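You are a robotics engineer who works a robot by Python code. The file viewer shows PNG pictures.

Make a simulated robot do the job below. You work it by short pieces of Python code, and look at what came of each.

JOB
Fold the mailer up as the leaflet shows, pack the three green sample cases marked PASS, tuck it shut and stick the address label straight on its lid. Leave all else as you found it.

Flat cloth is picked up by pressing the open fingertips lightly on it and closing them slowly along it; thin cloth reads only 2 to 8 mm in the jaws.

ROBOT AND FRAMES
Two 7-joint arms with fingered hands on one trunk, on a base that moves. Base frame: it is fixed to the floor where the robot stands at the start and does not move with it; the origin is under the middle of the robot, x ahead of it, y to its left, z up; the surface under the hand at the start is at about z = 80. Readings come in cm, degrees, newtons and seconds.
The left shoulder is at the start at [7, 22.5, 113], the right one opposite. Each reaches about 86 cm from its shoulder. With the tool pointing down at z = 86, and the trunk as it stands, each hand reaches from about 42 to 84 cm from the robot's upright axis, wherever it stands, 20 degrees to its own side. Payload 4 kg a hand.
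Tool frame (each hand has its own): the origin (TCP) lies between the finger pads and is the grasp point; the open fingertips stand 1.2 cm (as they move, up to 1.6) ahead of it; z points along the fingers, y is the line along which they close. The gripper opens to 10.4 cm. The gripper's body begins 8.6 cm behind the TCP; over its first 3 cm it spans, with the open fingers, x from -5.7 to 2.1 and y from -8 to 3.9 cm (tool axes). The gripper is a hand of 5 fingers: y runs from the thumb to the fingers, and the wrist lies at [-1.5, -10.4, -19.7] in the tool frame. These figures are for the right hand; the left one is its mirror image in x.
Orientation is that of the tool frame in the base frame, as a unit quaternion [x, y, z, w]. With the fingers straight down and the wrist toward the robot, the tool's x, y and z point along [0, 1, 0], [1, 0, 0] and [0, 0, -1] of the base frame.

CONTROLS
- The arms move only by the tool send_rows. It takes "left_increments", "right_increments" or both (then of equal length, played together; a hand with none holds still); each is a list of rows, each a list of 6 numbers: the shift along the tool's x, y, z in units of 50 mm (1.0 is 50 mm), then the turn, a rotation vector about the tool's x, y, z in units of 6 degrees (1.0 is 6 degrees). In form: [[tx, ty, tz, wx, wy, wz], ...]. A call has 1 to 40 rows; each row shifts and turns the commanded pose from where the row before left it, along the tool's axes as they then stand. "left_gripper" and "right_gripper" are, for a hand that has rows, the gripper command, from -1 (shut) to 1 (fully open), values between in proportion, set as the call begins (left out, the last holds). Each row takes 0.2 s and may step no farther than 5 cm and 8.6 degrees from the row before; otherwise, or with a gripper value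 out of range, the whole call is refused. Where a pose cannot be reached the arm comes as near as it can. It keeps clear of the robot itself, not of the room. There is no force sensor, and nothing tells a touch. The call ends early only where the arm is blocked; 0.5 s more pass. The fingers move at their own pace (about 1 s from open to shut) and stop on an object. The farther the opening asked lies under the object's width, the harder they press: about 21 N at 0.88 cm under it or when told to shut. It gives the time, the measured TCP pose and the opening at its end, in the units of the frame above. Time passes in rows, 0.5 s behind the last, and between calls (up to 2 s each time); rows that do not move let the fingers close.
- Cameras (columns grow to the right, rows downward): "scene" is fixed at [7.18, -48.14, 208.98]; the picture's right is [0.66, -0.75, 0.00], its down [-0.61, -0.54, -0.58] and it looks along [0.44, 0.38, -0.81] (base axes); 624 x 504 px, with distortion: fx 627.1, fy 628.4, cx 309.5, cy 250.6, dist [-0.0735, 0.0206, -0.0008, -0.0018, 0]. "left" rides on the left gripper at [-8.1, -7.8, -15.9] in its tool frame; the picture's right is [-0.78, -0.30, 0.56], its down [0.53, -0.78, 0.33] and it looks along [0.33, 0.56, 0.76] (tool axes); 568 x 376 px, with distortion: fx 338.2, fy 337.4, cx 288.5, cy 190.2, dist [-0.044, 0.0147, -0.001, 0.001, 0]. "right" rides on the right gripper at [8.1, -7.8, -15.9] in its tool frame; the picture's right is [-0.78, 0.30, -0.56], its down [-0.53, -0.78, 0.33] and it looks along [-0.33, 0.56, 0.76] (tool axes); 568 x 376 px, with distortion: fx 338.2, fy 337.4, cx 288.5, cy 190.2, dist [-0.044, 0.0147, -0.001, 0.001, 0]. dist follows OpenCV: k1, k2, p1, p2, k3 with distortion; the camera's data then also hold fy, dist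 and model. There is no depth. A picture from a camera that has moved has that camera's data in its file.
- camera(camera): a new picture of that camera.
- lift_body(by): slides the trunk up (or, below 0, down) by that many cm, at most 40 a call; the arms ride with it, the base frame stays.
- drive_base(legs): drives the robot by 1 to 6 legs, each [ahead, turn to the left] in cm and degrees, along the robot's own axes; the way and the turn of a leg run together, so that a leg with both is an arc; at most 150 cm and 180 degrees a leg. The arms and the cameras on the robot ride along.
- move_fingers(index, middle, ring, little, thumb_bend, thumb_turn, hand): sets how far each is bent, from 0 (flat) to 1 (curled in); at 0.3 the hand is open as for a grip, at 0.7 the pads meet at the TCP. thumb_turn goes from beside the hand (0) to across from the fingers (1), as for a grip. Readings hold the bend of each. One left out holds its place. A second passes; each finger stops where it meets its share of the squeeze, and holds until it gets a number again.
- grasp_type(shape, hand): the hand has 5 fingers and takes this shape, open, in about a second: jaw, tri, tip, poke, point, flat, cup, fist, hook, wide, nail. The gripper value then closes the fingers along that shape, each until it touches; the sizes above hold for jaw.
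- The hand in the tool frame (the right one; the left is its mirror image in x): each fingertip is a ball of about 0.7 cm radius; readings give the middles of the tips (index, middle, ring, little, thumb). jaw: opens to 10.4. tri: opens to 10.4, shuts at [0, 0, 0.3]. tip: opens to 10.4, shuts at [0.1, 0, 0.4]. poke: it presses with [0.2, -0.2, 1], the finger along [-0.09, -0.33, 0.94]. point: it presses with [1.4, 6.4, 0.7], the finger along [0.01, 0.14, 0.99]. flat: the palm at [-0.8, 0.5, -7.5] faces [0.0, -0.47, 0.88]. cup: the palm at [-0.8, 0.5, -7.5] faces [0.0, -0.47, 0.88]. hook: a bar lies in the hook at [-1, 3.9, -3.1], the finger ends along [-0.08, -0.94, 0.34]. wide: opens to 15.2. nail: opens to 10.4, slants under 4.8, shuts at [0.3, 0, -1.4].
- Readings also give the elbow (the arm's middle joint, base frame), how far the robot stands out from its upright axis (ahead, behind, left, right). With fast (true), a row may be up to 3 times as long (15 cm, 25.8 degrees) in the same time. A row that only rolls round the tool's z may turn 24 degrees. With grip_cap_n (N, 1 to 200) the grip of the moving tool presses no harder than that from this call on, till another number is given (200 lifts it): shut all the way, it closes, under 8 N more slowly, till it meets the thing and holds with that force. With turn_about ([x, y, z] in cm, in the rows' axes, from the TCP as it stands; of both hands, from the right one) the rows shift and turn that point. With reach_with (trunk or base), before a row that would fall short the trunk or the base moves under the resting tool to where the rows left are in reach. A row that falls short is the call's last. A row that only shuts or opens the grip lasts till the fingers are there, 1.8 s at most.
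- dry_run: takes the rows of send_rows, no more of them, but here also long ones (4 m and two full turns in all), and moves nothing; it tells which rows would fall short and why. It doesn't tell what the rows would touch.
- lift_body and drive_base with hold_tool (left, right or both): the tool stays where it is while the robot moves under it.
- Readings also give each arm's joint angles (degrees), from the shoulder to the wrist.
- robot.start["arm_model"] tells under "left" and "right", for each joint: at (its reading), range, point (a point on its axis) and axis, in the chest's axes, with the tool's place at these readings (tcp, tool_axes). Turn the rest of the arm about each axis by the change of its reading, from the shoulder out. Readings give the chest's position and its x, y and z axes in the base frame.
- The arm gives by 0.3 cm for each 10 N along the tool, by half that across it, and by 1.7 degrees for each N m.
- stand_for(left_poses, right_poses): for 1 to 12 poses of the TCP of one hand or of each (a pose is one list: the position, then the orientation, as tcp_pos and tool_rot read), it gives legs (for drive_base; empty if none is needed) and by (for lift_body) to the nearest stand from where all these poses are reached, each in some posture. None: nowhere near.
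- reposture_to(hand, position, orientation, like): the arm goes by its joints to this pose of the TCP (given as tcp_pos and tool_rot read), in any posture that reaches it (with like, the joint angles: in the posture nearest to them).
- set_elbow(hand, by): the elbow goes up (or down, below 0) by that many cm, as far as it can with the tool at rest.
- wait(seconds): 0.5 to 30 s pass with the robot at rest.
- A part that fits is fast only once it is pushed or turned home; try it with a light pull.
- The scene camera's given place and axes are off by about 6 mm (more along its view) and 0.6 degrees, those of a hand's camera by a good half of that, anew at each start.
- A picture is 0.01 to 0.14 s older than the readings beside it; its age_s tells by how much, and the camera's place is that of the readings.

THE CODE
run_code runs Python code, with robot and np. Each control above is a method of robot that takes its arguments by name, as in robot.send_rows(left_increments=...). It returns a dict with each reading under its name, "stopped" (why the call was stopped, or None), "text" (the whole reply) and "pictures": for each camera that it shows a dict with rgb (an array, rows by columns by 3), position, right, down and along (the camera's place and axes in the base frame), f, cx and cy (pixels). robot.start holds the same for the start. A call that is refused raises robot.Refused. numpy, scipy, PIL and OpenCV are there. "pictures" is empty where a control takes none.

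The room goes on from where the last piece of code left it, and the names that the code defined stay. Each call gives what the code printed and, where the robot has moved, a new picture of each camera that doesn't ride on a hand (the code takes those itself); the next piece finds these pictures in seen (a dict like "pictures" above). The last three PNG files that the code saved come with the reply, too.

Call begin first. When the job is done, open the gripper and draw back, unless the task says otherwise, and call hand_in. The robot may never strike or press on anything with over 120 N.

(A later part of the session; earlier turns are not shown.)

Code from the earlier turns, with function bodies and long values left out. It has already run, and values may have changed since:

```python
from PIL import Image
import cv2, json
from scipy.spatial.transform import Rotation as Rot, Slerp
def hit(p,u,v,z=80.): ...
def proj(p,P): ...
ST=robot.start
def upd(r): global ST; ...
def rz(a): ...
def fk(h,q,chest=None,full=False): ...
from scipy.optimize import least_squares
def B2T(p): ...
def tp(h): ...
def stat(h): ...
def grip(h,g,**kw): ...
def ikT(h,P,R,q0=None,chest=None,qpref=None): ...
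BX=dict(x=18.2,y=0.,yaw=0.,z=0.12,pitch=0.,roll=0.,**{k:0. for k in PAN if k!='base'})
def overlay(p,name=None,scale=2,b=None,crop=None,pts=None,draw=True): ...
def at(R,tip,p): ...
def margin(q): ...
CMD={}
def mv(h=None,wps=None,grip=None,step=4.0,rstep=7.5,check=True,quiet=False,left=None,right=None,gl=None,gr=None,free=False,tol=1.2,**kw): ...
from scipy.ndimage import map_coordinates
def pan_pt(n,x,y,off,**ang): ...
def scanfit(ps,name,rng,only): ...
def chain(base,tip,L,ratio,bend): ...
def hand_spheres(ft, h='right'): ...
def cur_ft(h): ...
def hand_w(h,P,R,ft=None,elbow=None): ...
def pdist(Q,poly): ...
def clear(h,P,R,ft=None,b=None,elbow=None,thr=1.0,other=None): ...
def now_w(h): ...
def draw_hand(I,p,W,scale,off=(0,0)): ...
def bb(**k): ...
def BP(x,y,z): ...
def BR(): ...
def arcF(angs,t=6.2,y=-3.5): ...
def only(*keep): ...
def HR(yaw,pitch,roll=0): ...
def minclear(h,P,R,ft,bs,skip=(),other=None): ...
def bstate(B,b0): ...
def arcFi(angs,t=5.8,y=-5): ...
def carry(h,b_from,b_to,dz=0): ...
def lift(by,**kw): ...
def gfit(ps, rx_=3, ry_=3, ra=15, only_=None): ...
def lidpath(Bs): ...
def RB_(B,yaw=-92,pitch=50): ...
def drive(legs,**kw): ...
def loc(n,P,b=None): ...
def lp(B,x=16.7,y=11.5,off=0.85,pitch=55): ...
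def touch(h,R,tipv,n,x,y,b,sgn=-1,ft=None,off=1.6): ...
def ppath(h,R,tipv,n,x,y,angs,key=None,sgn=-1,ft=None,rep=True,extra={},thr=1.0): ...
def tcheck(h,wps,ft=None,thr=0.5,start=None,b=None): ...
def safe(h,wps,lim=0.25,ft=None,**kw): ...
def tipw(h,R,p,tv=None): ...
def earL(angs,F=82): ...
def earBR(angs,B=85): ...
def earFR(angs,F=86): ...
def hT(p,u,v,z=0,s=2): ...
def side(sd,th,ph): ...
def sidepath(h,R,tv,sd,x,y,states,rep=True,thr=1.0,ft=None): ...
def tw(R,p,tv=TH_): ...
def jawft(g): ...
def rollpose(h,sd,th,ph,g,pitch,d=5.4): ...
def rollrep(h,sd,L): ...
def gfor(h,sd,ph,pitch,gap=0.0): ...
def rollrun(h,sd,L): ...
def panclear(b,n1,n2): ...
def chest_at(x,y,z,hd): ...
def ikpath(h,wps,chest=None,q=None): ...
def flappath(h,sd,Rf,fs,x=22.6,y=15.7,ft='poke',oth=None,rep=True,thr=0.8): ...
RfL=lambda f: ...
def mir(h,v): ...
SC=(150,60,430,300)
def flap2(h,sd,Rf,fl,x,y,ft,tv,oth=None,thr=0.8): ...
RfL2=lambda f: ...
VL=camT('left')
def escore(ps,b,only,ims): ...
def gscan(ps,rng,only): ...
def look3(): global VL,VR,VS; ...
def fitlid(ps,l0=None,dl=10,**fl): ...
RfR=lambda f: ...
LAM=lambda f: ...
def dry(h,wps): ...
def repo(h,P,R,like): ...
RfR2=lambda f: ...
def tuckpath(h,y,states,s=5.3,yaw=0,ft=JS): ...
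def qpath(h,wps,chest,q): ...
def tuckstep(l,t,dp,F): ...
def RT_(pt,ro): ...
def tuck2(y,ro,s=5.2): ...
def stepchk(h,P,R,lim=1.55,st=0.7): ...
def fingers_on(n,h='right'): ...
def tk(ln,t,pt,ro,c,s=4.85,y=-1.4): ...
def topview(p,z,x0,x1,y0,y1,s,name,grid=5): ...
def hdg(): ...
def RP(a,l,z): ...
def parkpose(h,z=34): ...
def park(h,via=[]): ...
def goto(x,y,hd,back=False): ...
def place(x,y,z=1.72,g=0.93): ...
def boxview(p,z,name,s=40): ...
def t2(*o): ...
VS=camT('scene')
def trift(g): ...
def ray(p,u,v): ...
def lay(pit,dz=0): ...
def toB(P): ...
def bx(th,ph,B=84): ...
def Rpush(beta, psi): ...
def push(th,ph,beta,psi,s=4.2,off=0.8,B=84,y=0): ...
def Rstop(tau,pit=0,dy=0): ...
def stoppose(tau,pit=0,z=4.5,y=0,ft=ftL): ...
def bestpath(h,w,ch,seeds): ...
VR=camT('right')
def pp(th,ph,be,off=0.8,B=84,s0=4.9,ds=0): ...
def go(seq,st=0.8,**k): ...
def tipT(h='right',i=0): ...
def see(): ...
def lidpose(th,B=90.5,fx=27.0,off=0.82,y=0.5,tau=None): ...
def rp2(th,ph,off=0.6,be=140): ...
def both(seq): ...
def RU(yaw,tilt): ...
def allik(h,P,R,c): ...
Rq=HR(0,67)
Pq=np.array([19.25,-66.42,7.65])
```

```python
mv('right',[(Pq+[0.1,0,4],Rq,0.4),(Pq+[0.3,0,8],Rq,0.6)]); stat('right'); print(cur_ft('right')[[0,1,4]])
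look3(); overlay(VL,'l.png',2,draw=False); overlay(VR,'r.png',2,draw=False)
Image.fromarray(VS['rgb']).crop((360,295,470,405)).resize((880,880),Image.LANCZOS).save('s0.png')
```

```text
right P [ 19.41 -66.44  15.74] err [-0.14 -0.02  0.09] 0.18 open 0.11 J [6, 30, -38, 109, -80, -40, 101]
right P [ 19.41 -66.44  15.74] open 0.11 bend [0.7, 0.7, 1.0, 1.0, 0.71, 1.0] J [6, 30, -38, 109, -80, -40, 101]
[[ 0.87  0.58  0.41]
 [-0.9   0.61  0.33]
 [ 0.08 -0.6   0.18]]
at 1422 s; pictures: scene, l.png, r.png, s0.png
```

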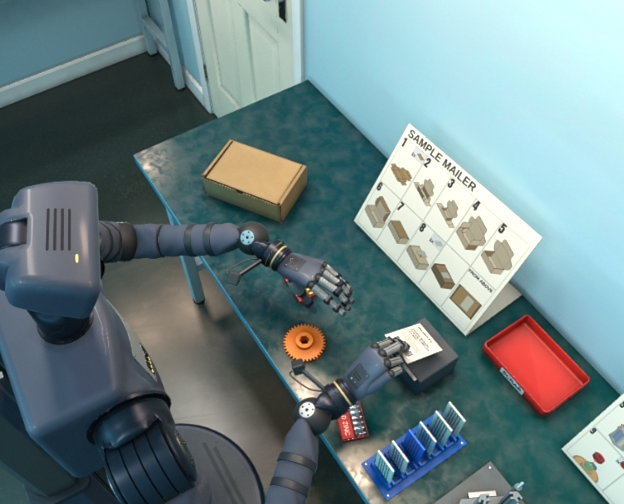

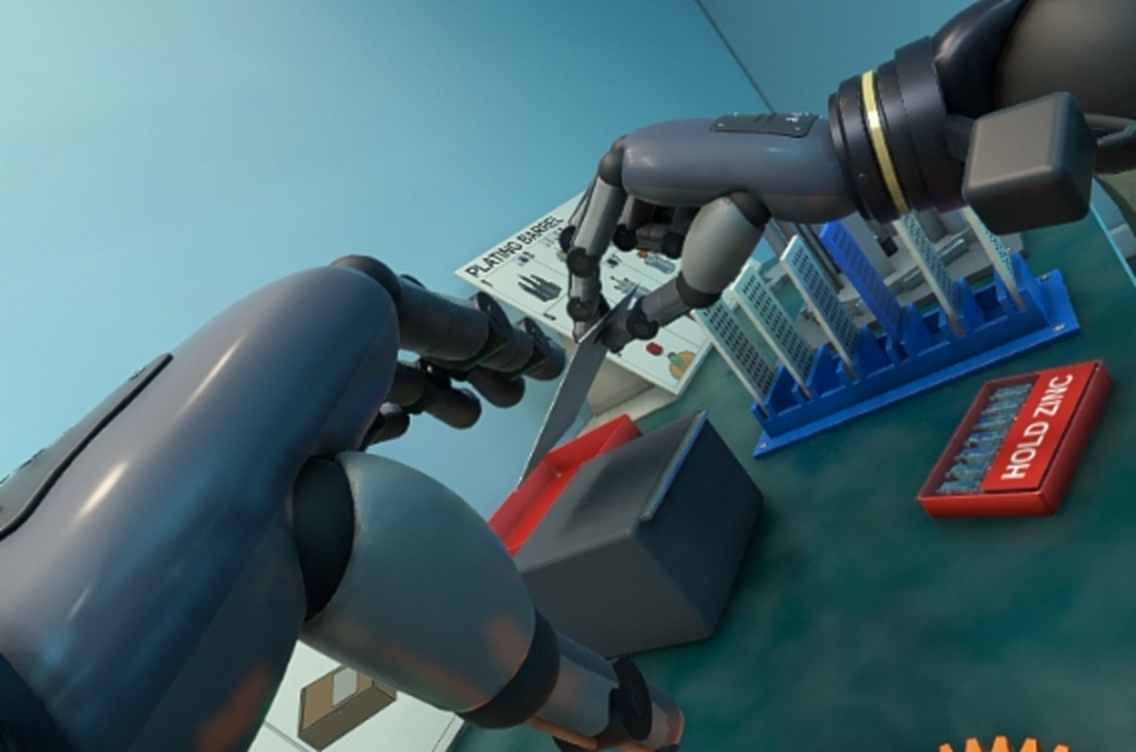

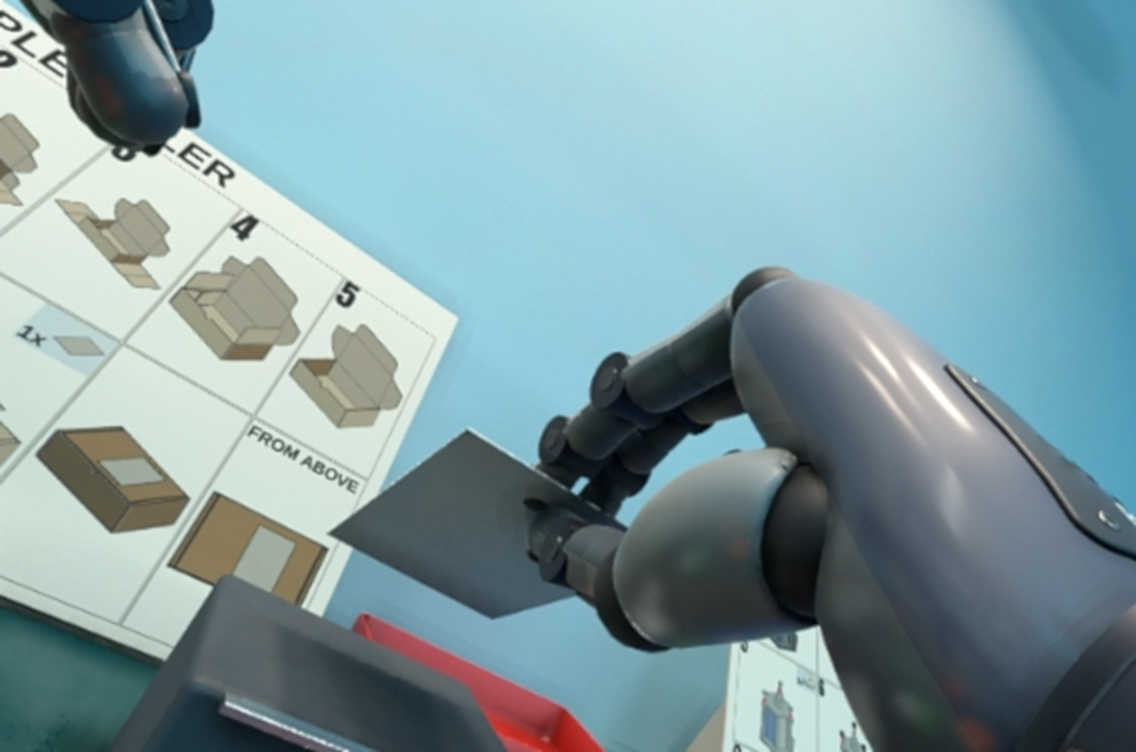

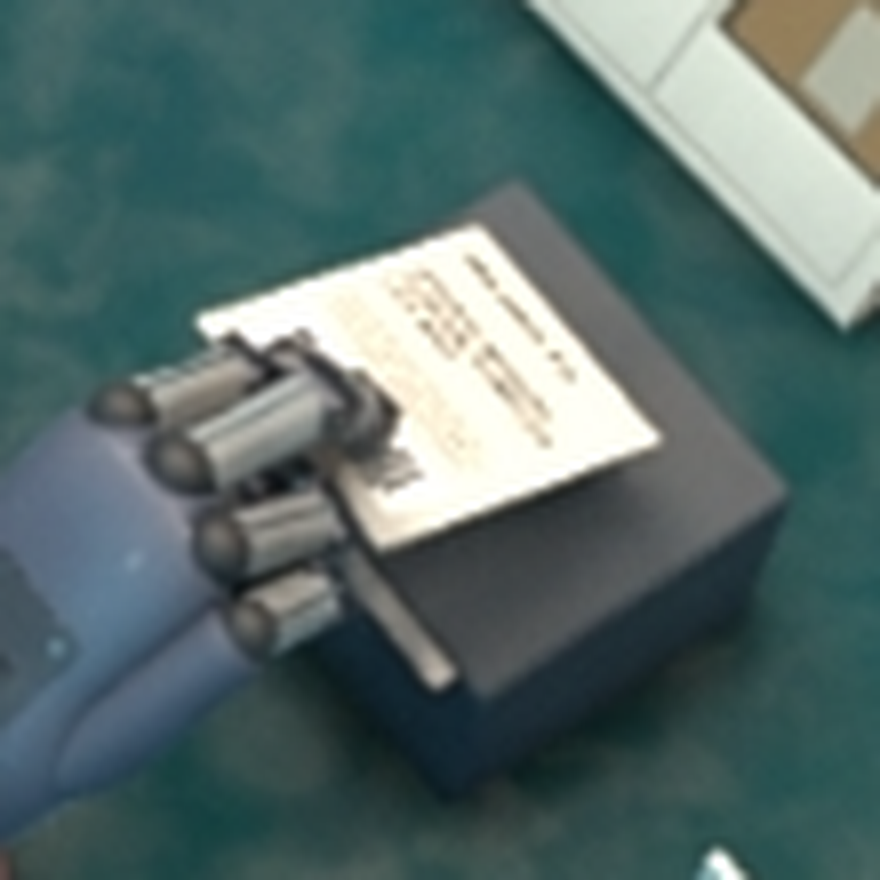

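```python
LC={'nl':[-5.75,3.825,0],'nr':[-5.75,-3.825,0],'fl':[5.75,3.825,0],'fr':[5.75,-3.825,0]}
def labfit(obs,x0):
    def res(x):
        R=Rot.from_euler('ZYX',x[3:],degrees=True)
        return np.concatenate([proj(p,x[:3]+R.apply(LC[n]))[0]-(np.array([u,v])/s-.5) for p,n,u,v,s in obs])
    s=least_squares(res,np.array(x0,float)); print('label',s.x.round(2),'res',s.fun.round(1)); return s.x[:3],Rot.from_euler('ZYX',s.x[3:],degrees=True)
o=[(VR,'nl',467,428,2),(VR,'fl',330,532,2),(VR,'fr',493,618,2),(VL,'nr',639,285,2),(VL,'fl',517,490,2)]+[(VS,n,u+2880,v+2360,8) for n,u,v in [('nl',193,318),('fl',480,224),('fr',665,438),('nr',383,550)]]
Lp,Lr=labfit(o,[24,-66.4,13,0,28,0])
P,R=tp('right'); LPt=R.inv().apply(Lp-P); LRt=R.inv()*Lr; print(LPt.round(2),LRt.as_matrix().round(3))
print([Lr.inv().apply(tipT('right',i)-Lp).round(2) for i in (0,1,4)])
LREF=VR
```

```text
label [ 23.68 -66.34  13.87  -0.12  26.94   0.84] res [-0.7  1.  -1.6  0.3 -0.6  1.3 -0.  -3.9 -3.  -1.8  1.   0.   0.8  0.
  0.2  0.4  0.1  0.2]
[ 0.11 -0.04  4.66] [[ 0.001  1.    -0.017]
 [-0.068  0.017  0.998]
 [ 0.998  0.     0.068]]
[array([-4.29,  0.77,  0.32]), array([-4.37, -1.  ,  0.37]), array([-4.43, -0.04, -0.86])]
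at 1422 s; pictures: none, as the robot has not moved
```

```python
def labpose(tilt,zedge=0.0,x=0.0,y=-2.0,dyaw=0,zl=7.52):
    # label pose whose far edge is zedge over the lid; flat it would be centred on (x,y)
    Lr=BR()*rz(dyaw)*Rot.from_euler('y',tilt,degrees=True); E=BP(x,y,zl+zedge)+(BR()*rz(dyaw)).apply([5.75,0,0])
    return E-Lr.apply([5.75,0,0]),Lr
def hand4(Lp,Lr):
    R=Lr*LRt.inv(); return Lp-R.apply(LPt),R
ftH=jawft(-0.3)
def holdpose(x,y,z,tau=15): R=Rstop(tau); return at(R,[0,0,0.36],BP(x,y,z)),R
for ch in [(-31,-16,44,8),(-33,-20,44,12),(-31,-12,44,5)]:
    c=chest_at(*ch); print(ch)
    for t in (27,24,21):
        P,R=hand4(*labpose(t)); q,e1,e2=ikT('right',P,R,None,c); el=fk('right',q,c,True)[2][3]
        PH,RH=holdpose(4,-2,9.2); qL,f1,f2=ikT('left',PH,RH,np.array([46,31,-50,100,70,-68,11.]),c)
        print(' ',t,toB(P).round(1),np.round(q).astype(int).tolist(),round(e1,1),el.round(0),clear('right',P,R,elbow=el,thr=2.5,other=hand_w('left',PH,RH,ftH)[0]),'L',margin(qL).round(),round(f1,1))
park('left',via=[([12,-42,24],HR(-55,35))])
safe('right',[([17,-66.4,27],HR(0,62),2)])
print(B2T(ST['right_elbow']).round(1)); stat('right')
```

```text
(-31, -16, 44, 8)
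  27 [-3.6 -2.1 12. ] [21, 24, -68, 97, -89, -44, 114] 0.0 [ -8. -47.  15.] {} L 45.0 0.0
  24 [-3.9 -2.1 11.5] [24, 24, -74, 94, -93, -50, 120] 0.0 [ -6. -47.  16.] {'thb/F': 2.46, 'thb/lid': 2.48} L 45.0 0.0
  21 [-4.1 -2.1 11. ] [27, 24, -79, 91, -96, -56, 124] 0.0 [ -5. -47.  17.] {'thb/F': 1.75, 'thb/lid': 1.86, 'thbT/lid': 1.91, 'thb/tuck': 1.91, 'thbT/tuck': 2.06, 'wrist/table': 2.17, 'thbT/F': 2.18} L 45.0 0.0
(-33, -20, 44, 12)
  27 [-3.6 -2.1 12. ] [22, 20, -66, 93, -88, -45, 112] 0.0 [ -7. -47.  15.] {} L 37.0 0.0
  24 [-3.9 -2.1 11.5] [25, 21, -72, 90, -91, -51, 118] 0.0 [ -6. -47.  16.] {'thb/F': 2.46, 'thb/lid': 2.48} L 37.0 0.0
  21 [-4.1 -2.1 11. ] [27, 21, -76, 86, -94, -56, 123] 0.0 [ -5. -47.  16.] {'thb/F': 1.75, 'thb/lid': 1.86, 'thbT/lid': 1.91, 'thb/tuck': 1.91, 'thbT/tuck': 2.06, 'wrist/table': 2.17, 'thbT/F': 2.18} L 37.0 0.0
(-31, -12, 44, 5)
  27 [-3.6 -2.1 12. ] [22, 28, -70, 99, -91, -43, 118] 0.0 [ -9. -46.  16.] {} L 47.0 0.0
  24 [-3.9 -2.1 11.5] [26, 28, -76, 96, -94, -50, 124] 0.0 [ -8. -46.  17.] {'thb/F': 2.46, 'thb/lid': 2.48} L 47.0 0.0
  21 [-4.1 -2.1 11. ] [28, 28, -81, 93, -97, -55, 128] 0.0 [ -6. -46.  18.] {'thb/F': 1.75, 'thb/lid': 1.86, 'thbT/lid': 1.91, 'thb/tuck': 1.91, 'thbT/tuck': 2.06, 'wrist/table': 2.17, 'thbT/F': 2.18} L 47.0 0.0
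left P [ 13.51 -26.59  34.07] err [ 0.03 -0.23  0.07] 0.28 open 9.29 J [14, 67, 2, 129, 76, -45, 6]
right P [ 16.87 -66.32  26.98] err [-0.13  0.08 -0.02] 0.16 open 0.11 J [14, 37, -37, 131, -42, -52, 68]
[-24.3 -90.5  16.7]
right P [ 16.87 -66.32  26.98] open 0.11 bend [0.7, 0.7, 1.0, 1.0, 0.71, 1.0] J [14, 37, -37, 131, -42, -52, 68]
at 1425 s; pictures: scene
```

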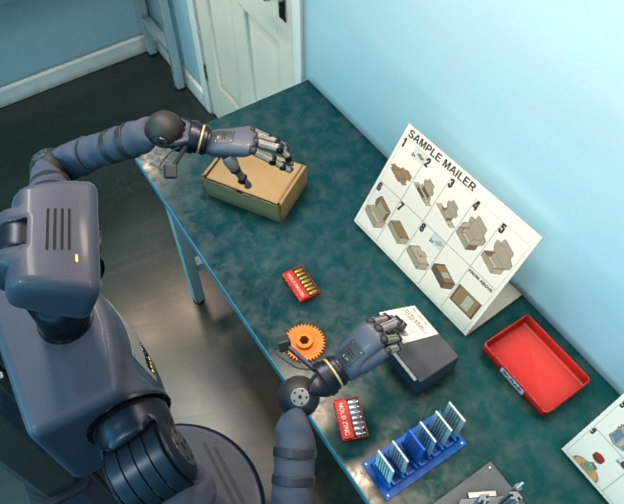

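```python
lift(5)
goto(-32,-17,9)
lift(-3)
grip('left',-0.3)
stat('right'); print(B2T(ST['right_elbow']).round(1))
look3(); overlay(VR,'r.png',2); overlay(VL,'l.png',2); overlay(VS,'s.png',4,crop=SC)
```

```text
chest [-37.4 -48.2  47.1]
[[0.0, 82.6], [31.6, 0.0], [0.0, -71.2]]
chest [-32.4 -17.5  47.1] 9.0
chest [-32.3 -17.6  44.5]
right P [ 24.49 -24.37  29.02] open 0.0 bend [0.71, 0.7, 1.0, 1.0, 0.71, 1.0] J [14, 37, -37, 131, -42, -52, 69]
[-11.2 -56.2  18.5]
at 1438 s; pictures: scene, r.png, l.png, s.png
```

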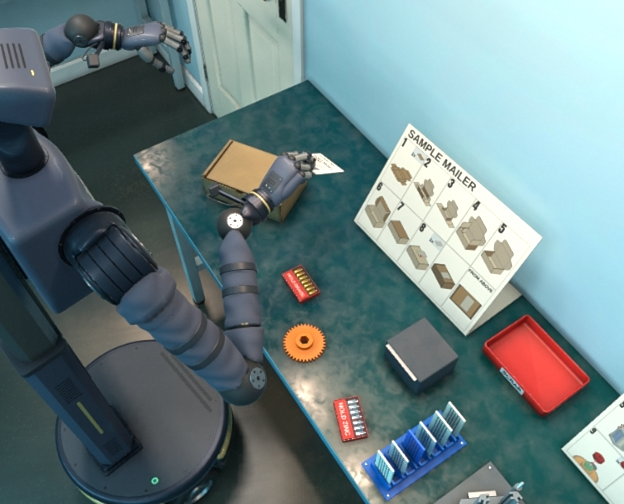

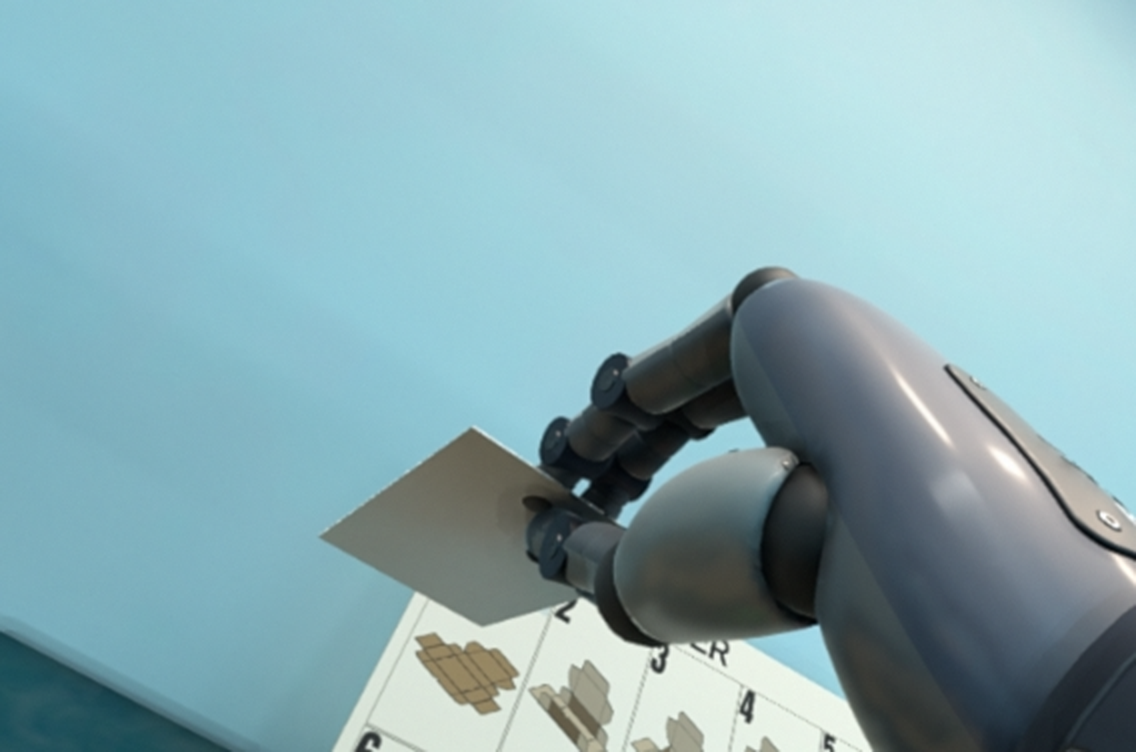

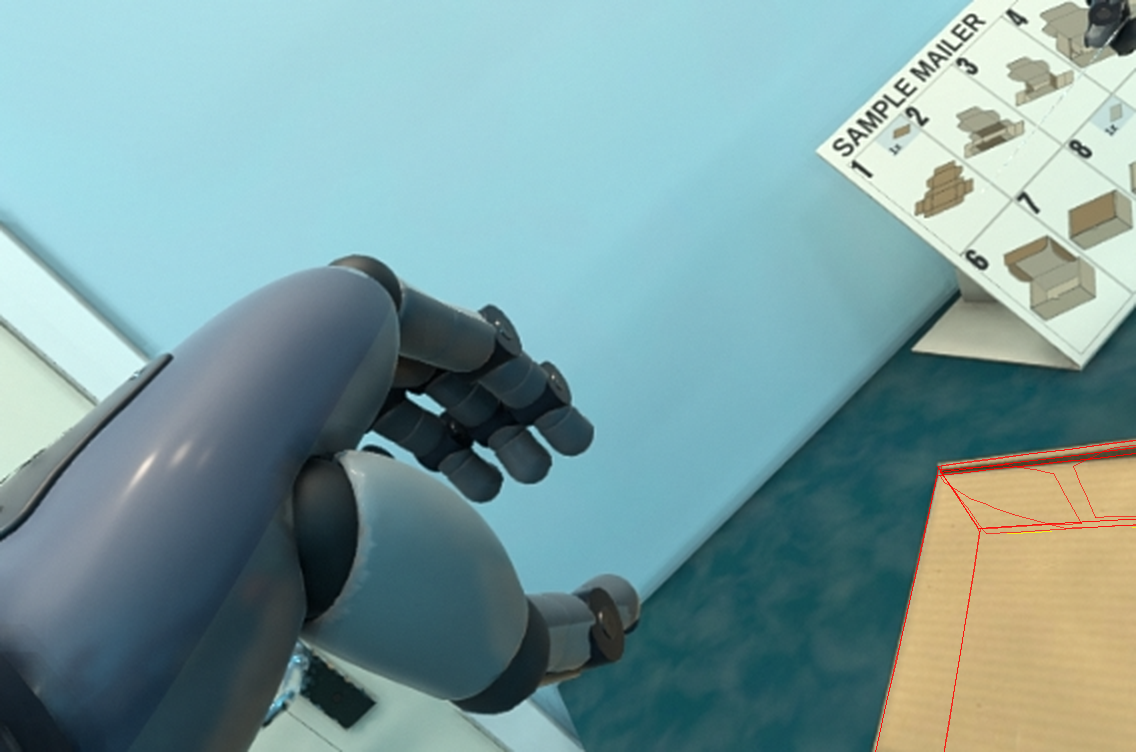

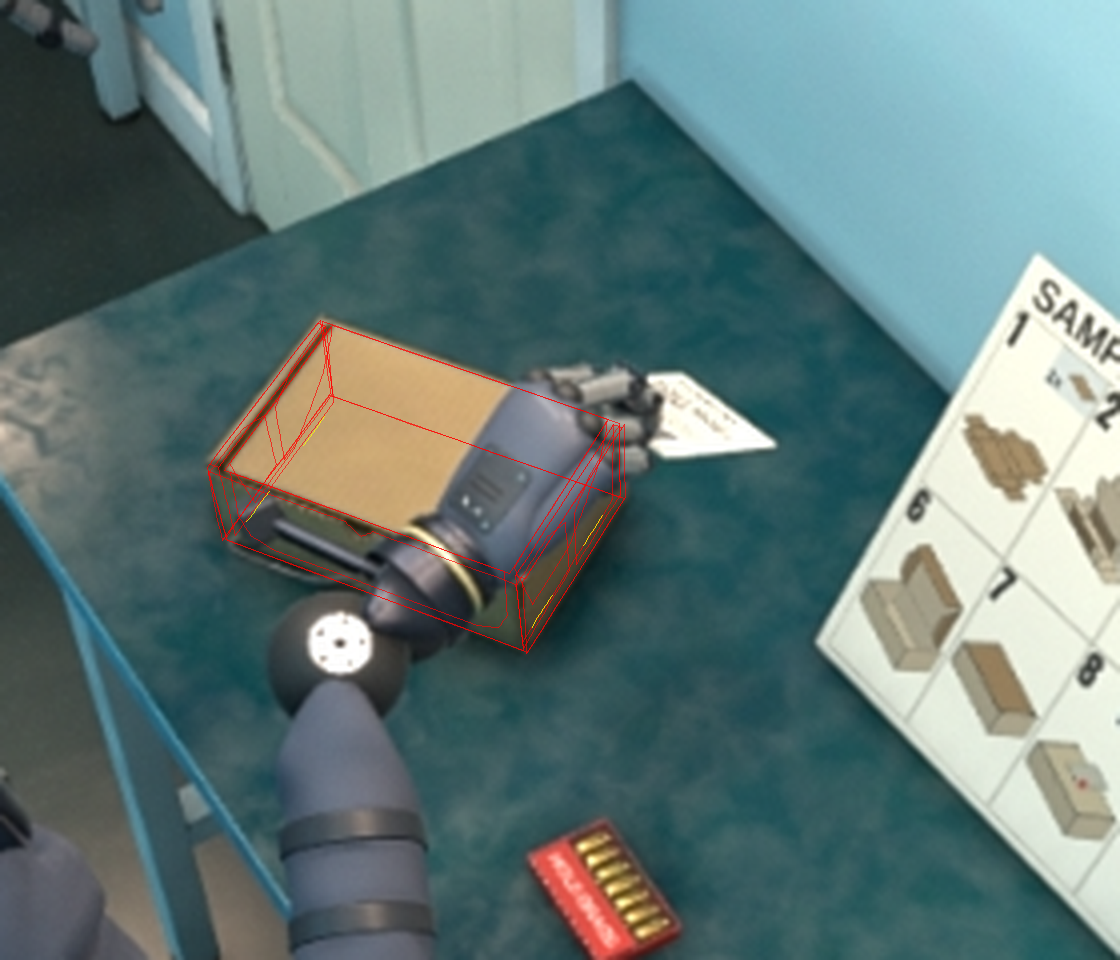

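```python
Ph,Rh=hand4(*labpose(24,2.0))
w=[(Ph+[0,0,7],Rh,3),(Ph,Rh,1.5)]
print(tcheck('right',w,thr=2.5),dry('right',w)); safe('right',w)
PH,RH=holdpose(7,2,18,tau=5)
w=[(PH+[0,3,6],RH),(PH,RH)]
print(tcheck('left',w,thr=2.5),dry('left',w)); safe('left',w)
look3(); overlay(VR,'r.png',2,draw=False); overlay(VL,'l.png',2,draw=False); overlay(VS,'s.png',8,crop=(190,120,330,240),draw=False)
```

```text
{} every row is in reach
right P [20.4  -5.55 13.58] err [ 0.02 -0.3   0.08] 0.18 open 0.0 J [14, 18, -56, 95, -101, -36, 118]
{} every row is in reach
left P [27.28  3.94 18.16] err [-0.19 -0.06 -0.2 ] 0.19 open 3.59 J [60, 26, -46, 70, 80, -79, -36]
at 1444 s; pictures: scene, r.png, l.png, s.png
```

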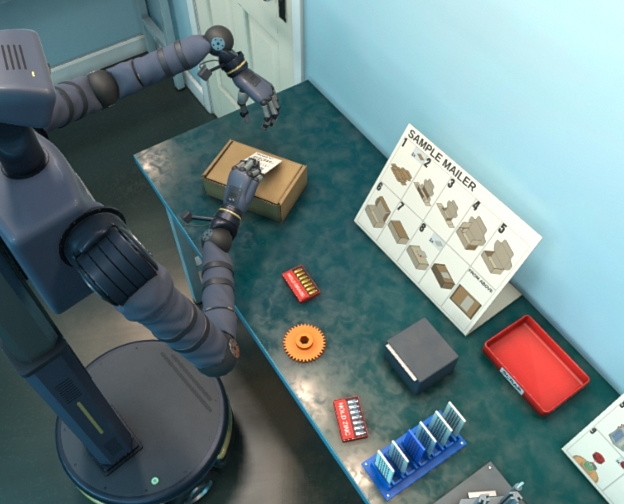

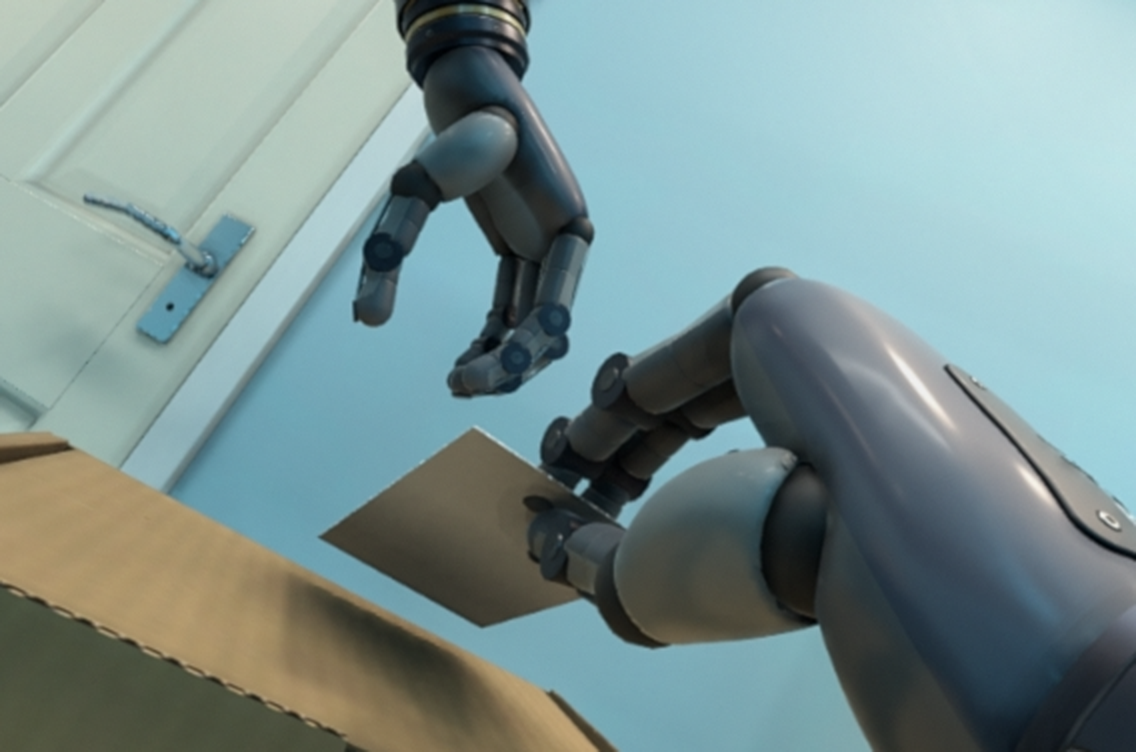

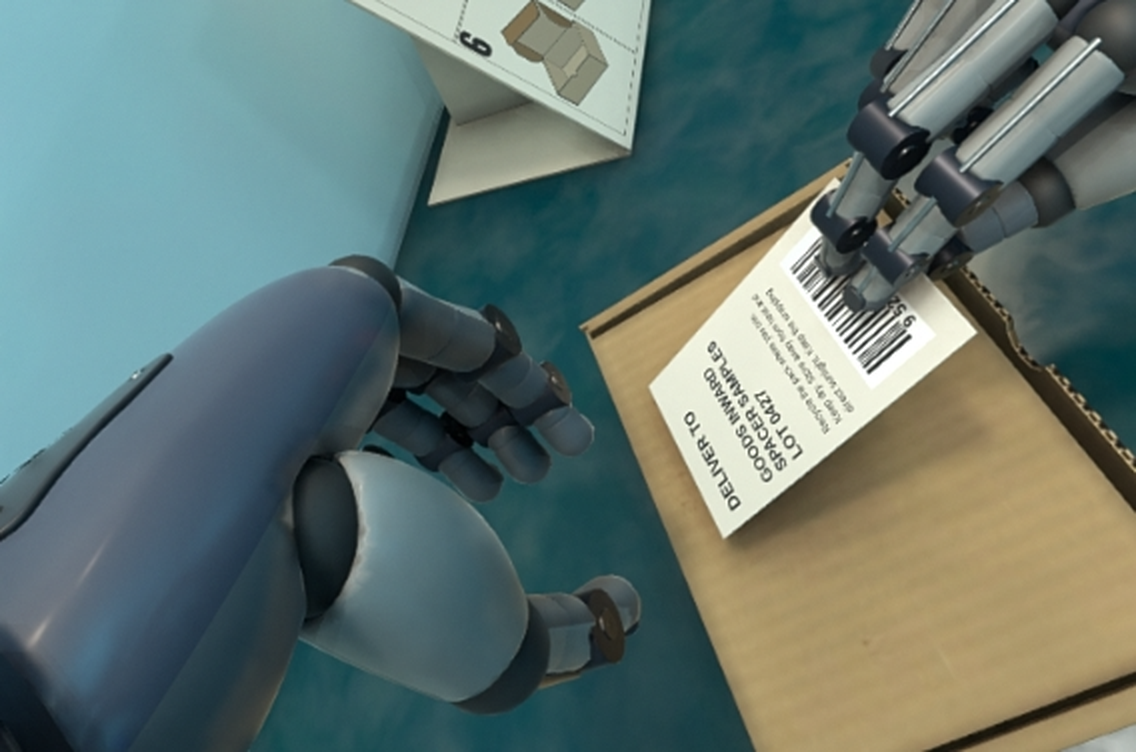

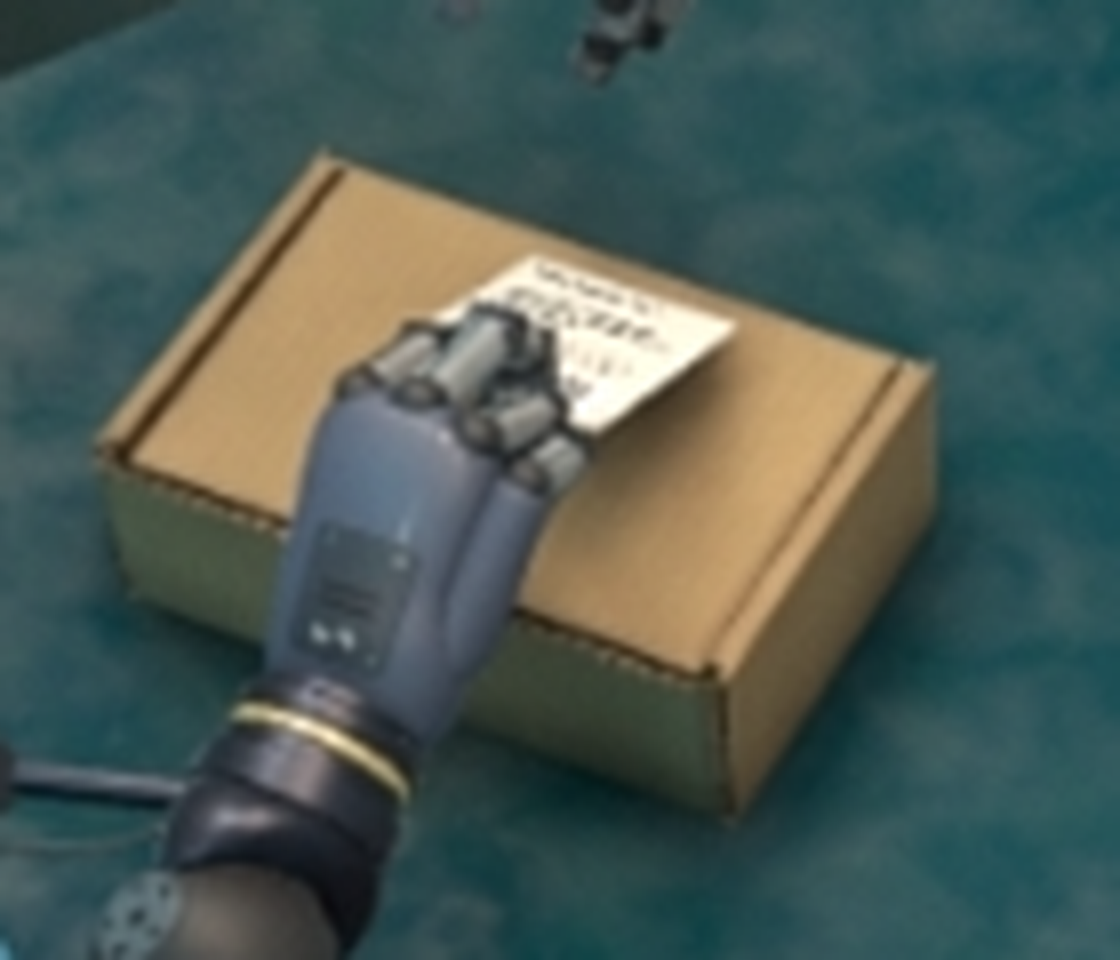

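```python
o=[(VL,'fl',724,538,2),(VL,'fr',649,387,2),(VL,'nl',977,332,2),(VL,'nr',835,178,2),(VR,'nl',473,426,2),(VR,'fl',318,537,2),(VR,'fr',482,628,2)]+[(VS,n,u+1520,v+960,8) for n,u,v in [('fl',531,256),('fr',740,323)]]
Lp,Lr=labfit(o,[*labpose(24,2)[0],32,24,0])
print('corners in box',{n:toB(Lp+Lr.apply(v)).round(2).tolist() for n,v in LC.items()})
def edgefit(p,A,B_,z,n=40,rad=5,sign=0):
    # refine a straight edge between pixel points (2x coords); return box coords of its ends on height z
    im=cv2.GaussianBlur(p['rgb'].astype(np.float32),(0,0),0.6).sum(2); A=np.array(A)/2-.5; B_=np.array(B_)/2-.5; t=(B_-A)/np.linalg.norm(B_-A); nn=np.array([-t[1],t[0]]); pts=[]
    for s in np.linspace(0.04,0.96,n):
        c=A+(B_-A)*s; d=np.arange(-rad/2,rad/2+.01,0.1); xy=c+d[:,None]*nn
        g=np.gradient(map_coordinates(im,[xy[:,1],xy[:,0]],order=3,mode='nearest')); g=np.abs(g) if sign==0 else g*sign
        pts.append(c+d[g.argmax()]*nn)
    W=np.array([toB(hit(p,u,v,z(0) if callable(z) else z)) for u,v in pts])[:,:2]; m=W.mean(0); u_=np.linalg.svd(W-m)[2][0]
    return m.round(2),round(float((np.degrees(np.arctan2(u_[1],u_[0]))+45)%90-45),2),round(float(np.std((W-m)@[-u_[1],u_[0]])),3)
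print('back',edgefit(VL,(593,343),(753,746),7.55)); print('right',edgefit(VL,(596,338),(790,226),7.45)); print('left',edgefit(VL,(968,747),(1132,672),7.4)); print('front',edgefit(VL,(985,335),(1133,507),7.3))
print('label far',edgefit(VL,(651,391),(722,534),toB(Lp+Lr.apply([5.75,0,0]))[2]))
boxview(VL,7.45,'b.png')
```

```text
label [23.74 -3.   11.62 33.67 26.62  1.71] res [-1.7  1.1 -1.3 -0.3  0.7 -0.9  0.2 -2.1 -0.6  0.  -1.1  0.3 -0.8  1.3
 -0.  -0.6 -0.3 -0. ]
corners in box {'nl': [-5.04, 1.68, 14.3], 'nr': [-4.9, -5.97, 14.1], 'fl': [5.24, 2.01, 9.15], 'fr': [5.38, -5.64, 8.95]}
back (array([7.49, 0.29]), -0.71, 0.005)
right (array([  1.53, -10.34]), -2.41, 0.048)
left (array([-1.44, 10.76]), 4.75, 0.078)
front (array([-7.  ,  3.06]), -0.82, 0.004)
label far (array([ 5.2 , -1.56]), 1.07, 0.003)
at 1444 s; pictures: b.png
```

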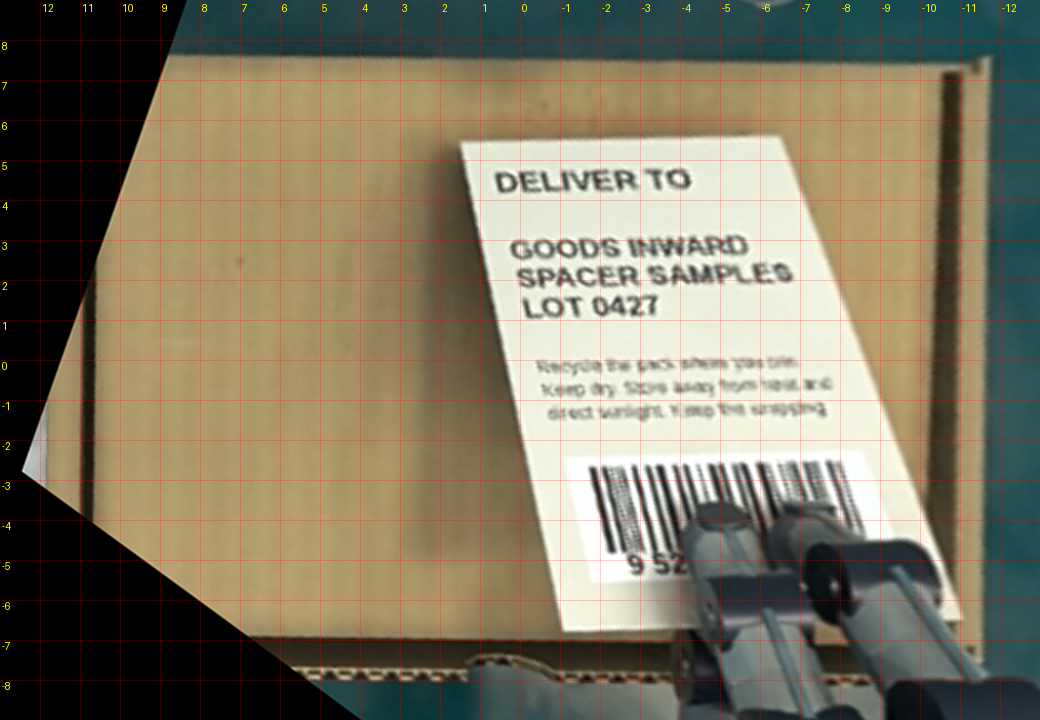

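```python
P,R=tp('right'); LPt=R.inv().apply(Lp-P); LRt=R.inv()*Lr
c0=BP(0.22,0.2,0); BX.update(x=float(c0[0]),y=float(c0[1]),yaw=BX['yaw']-0.75)
Ph,Rh=hand4(*labpose(24,0.55,x=0.08))
print(clear('right',Ph,Rh,thr=2.5))
mv('right',[(Ph,Rh,0.5)])
PH,RH=holdpose(6,0,15,tau=8); safe('left',[(PH,RH,1.5)])
look3(); overlay(VR,'r.png',2,draw=False,pts=[tp('right')[0]+tp('right')[1].apply(LPt+LRt.apply(v)) for v in LC.values()]); overlay(VL,'l.png',2,draw=False,pts=[tp('right')[0]+tp('right')[1].apply(LPt+LRt.apply(v)) for v in LC.values()]); boxview(VL,7.55,'b.png')
```

```text
{}
right P [20.55 -5.09 12.16] err [-0.06 -0.07 -0.02] 0.42 open 0.0 J [15, 17, -59, 90, -107, -41, 122]
left P [27.89  2.04 15.28] err [ 0.07  0.04 -0.08] 0.17 open 3.59 J [60, 22, -46, 64, 80, -78, -38]
at 1446 s; pictures: scene, r.png, l.png, b.png
```

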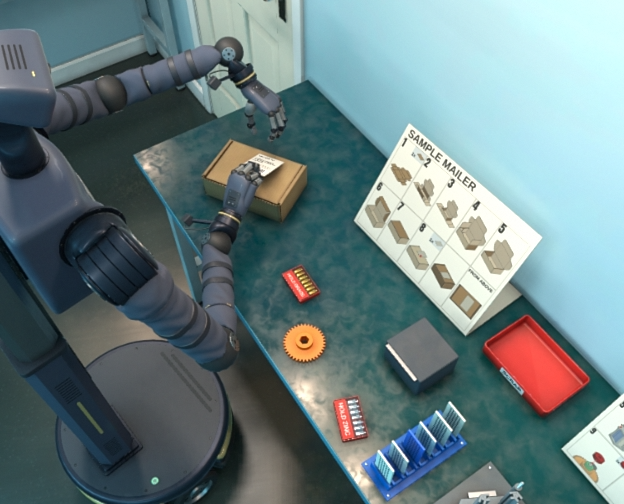

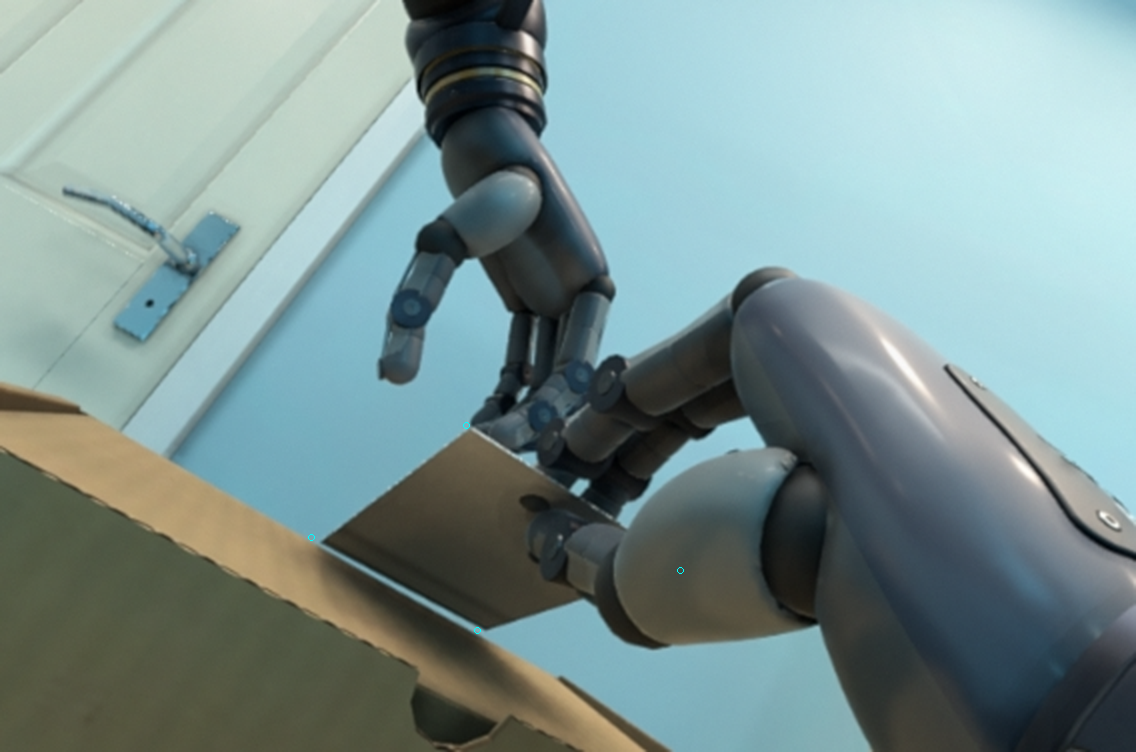

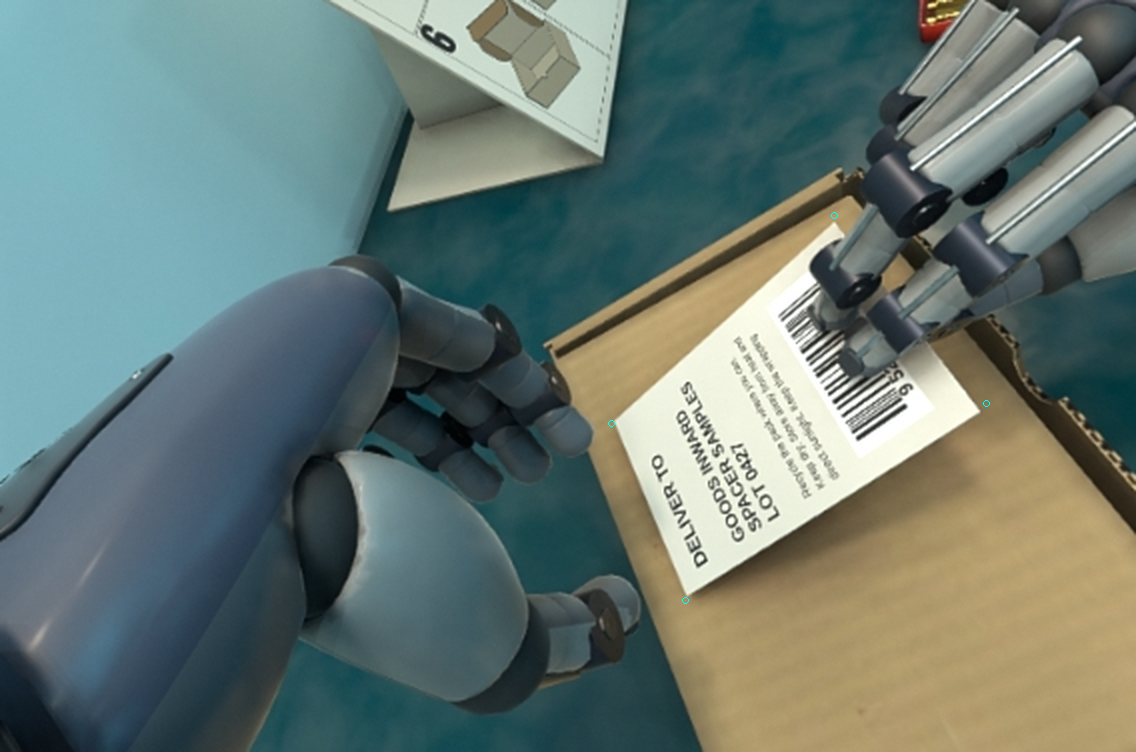

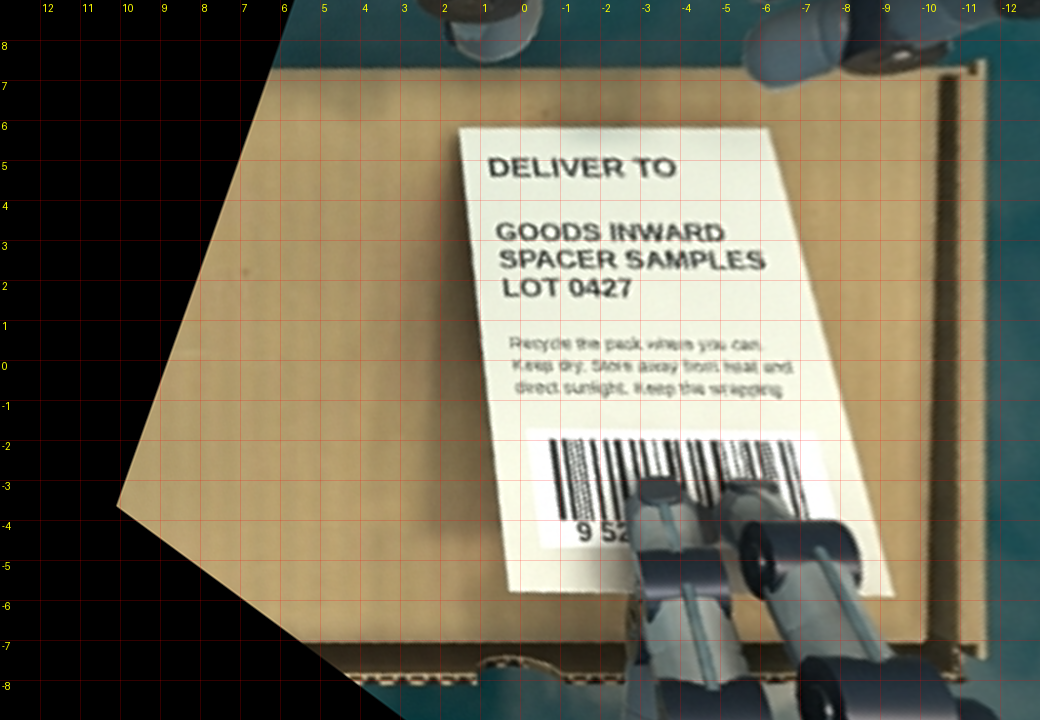

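```python
Ph,Rh=hand4(*labpose(24,0.12,x=0.15,y=-1.85)); Ph=Ph-(tp('right')[0]-CMD['right'][0])*0
def piv_(t): return Ph+BR().apply([-10.05*(np.cos(np.radians(t))-np.cos(np.radians(24))),0,10.05*(np.sin(np.radians(t))-np.sin(np.radians(24)))])
print(clear('right',piv_(14),Rh,thr=2.5))
mv('right',[(Ph+[0,0,0.3],Rh,0.2),(Ph,Rh,0.15)]+[(piv_(t),Rh,0.25) for t in (21,18,15)])
look3(); overlay(VR,'r.png',2,draw=False); overlay(VL,'l.png',2,draw=False); boxview(VL,7.55,'b.png')
```

```text
{'thb/F': 0.82, 'thb/lid': 0.93, 'thbT/lid': 0.98, 'thb/tuck': 0.98, 'thbT/tuck': 1.11, 'thbT/F': 1.31, 'wrist/table': 1.48, 'midT/lid': 2.33, 'idxT/lid': 2.35}
right P [20.13 -5.13 10.21] err [-0.01 -0.   -0.05] 0.33 open 0.0 J [15, 17, -61, 86, -110, -44, 126]
at 1449 s; pictures: scene, r.png, l.png, b.png
```

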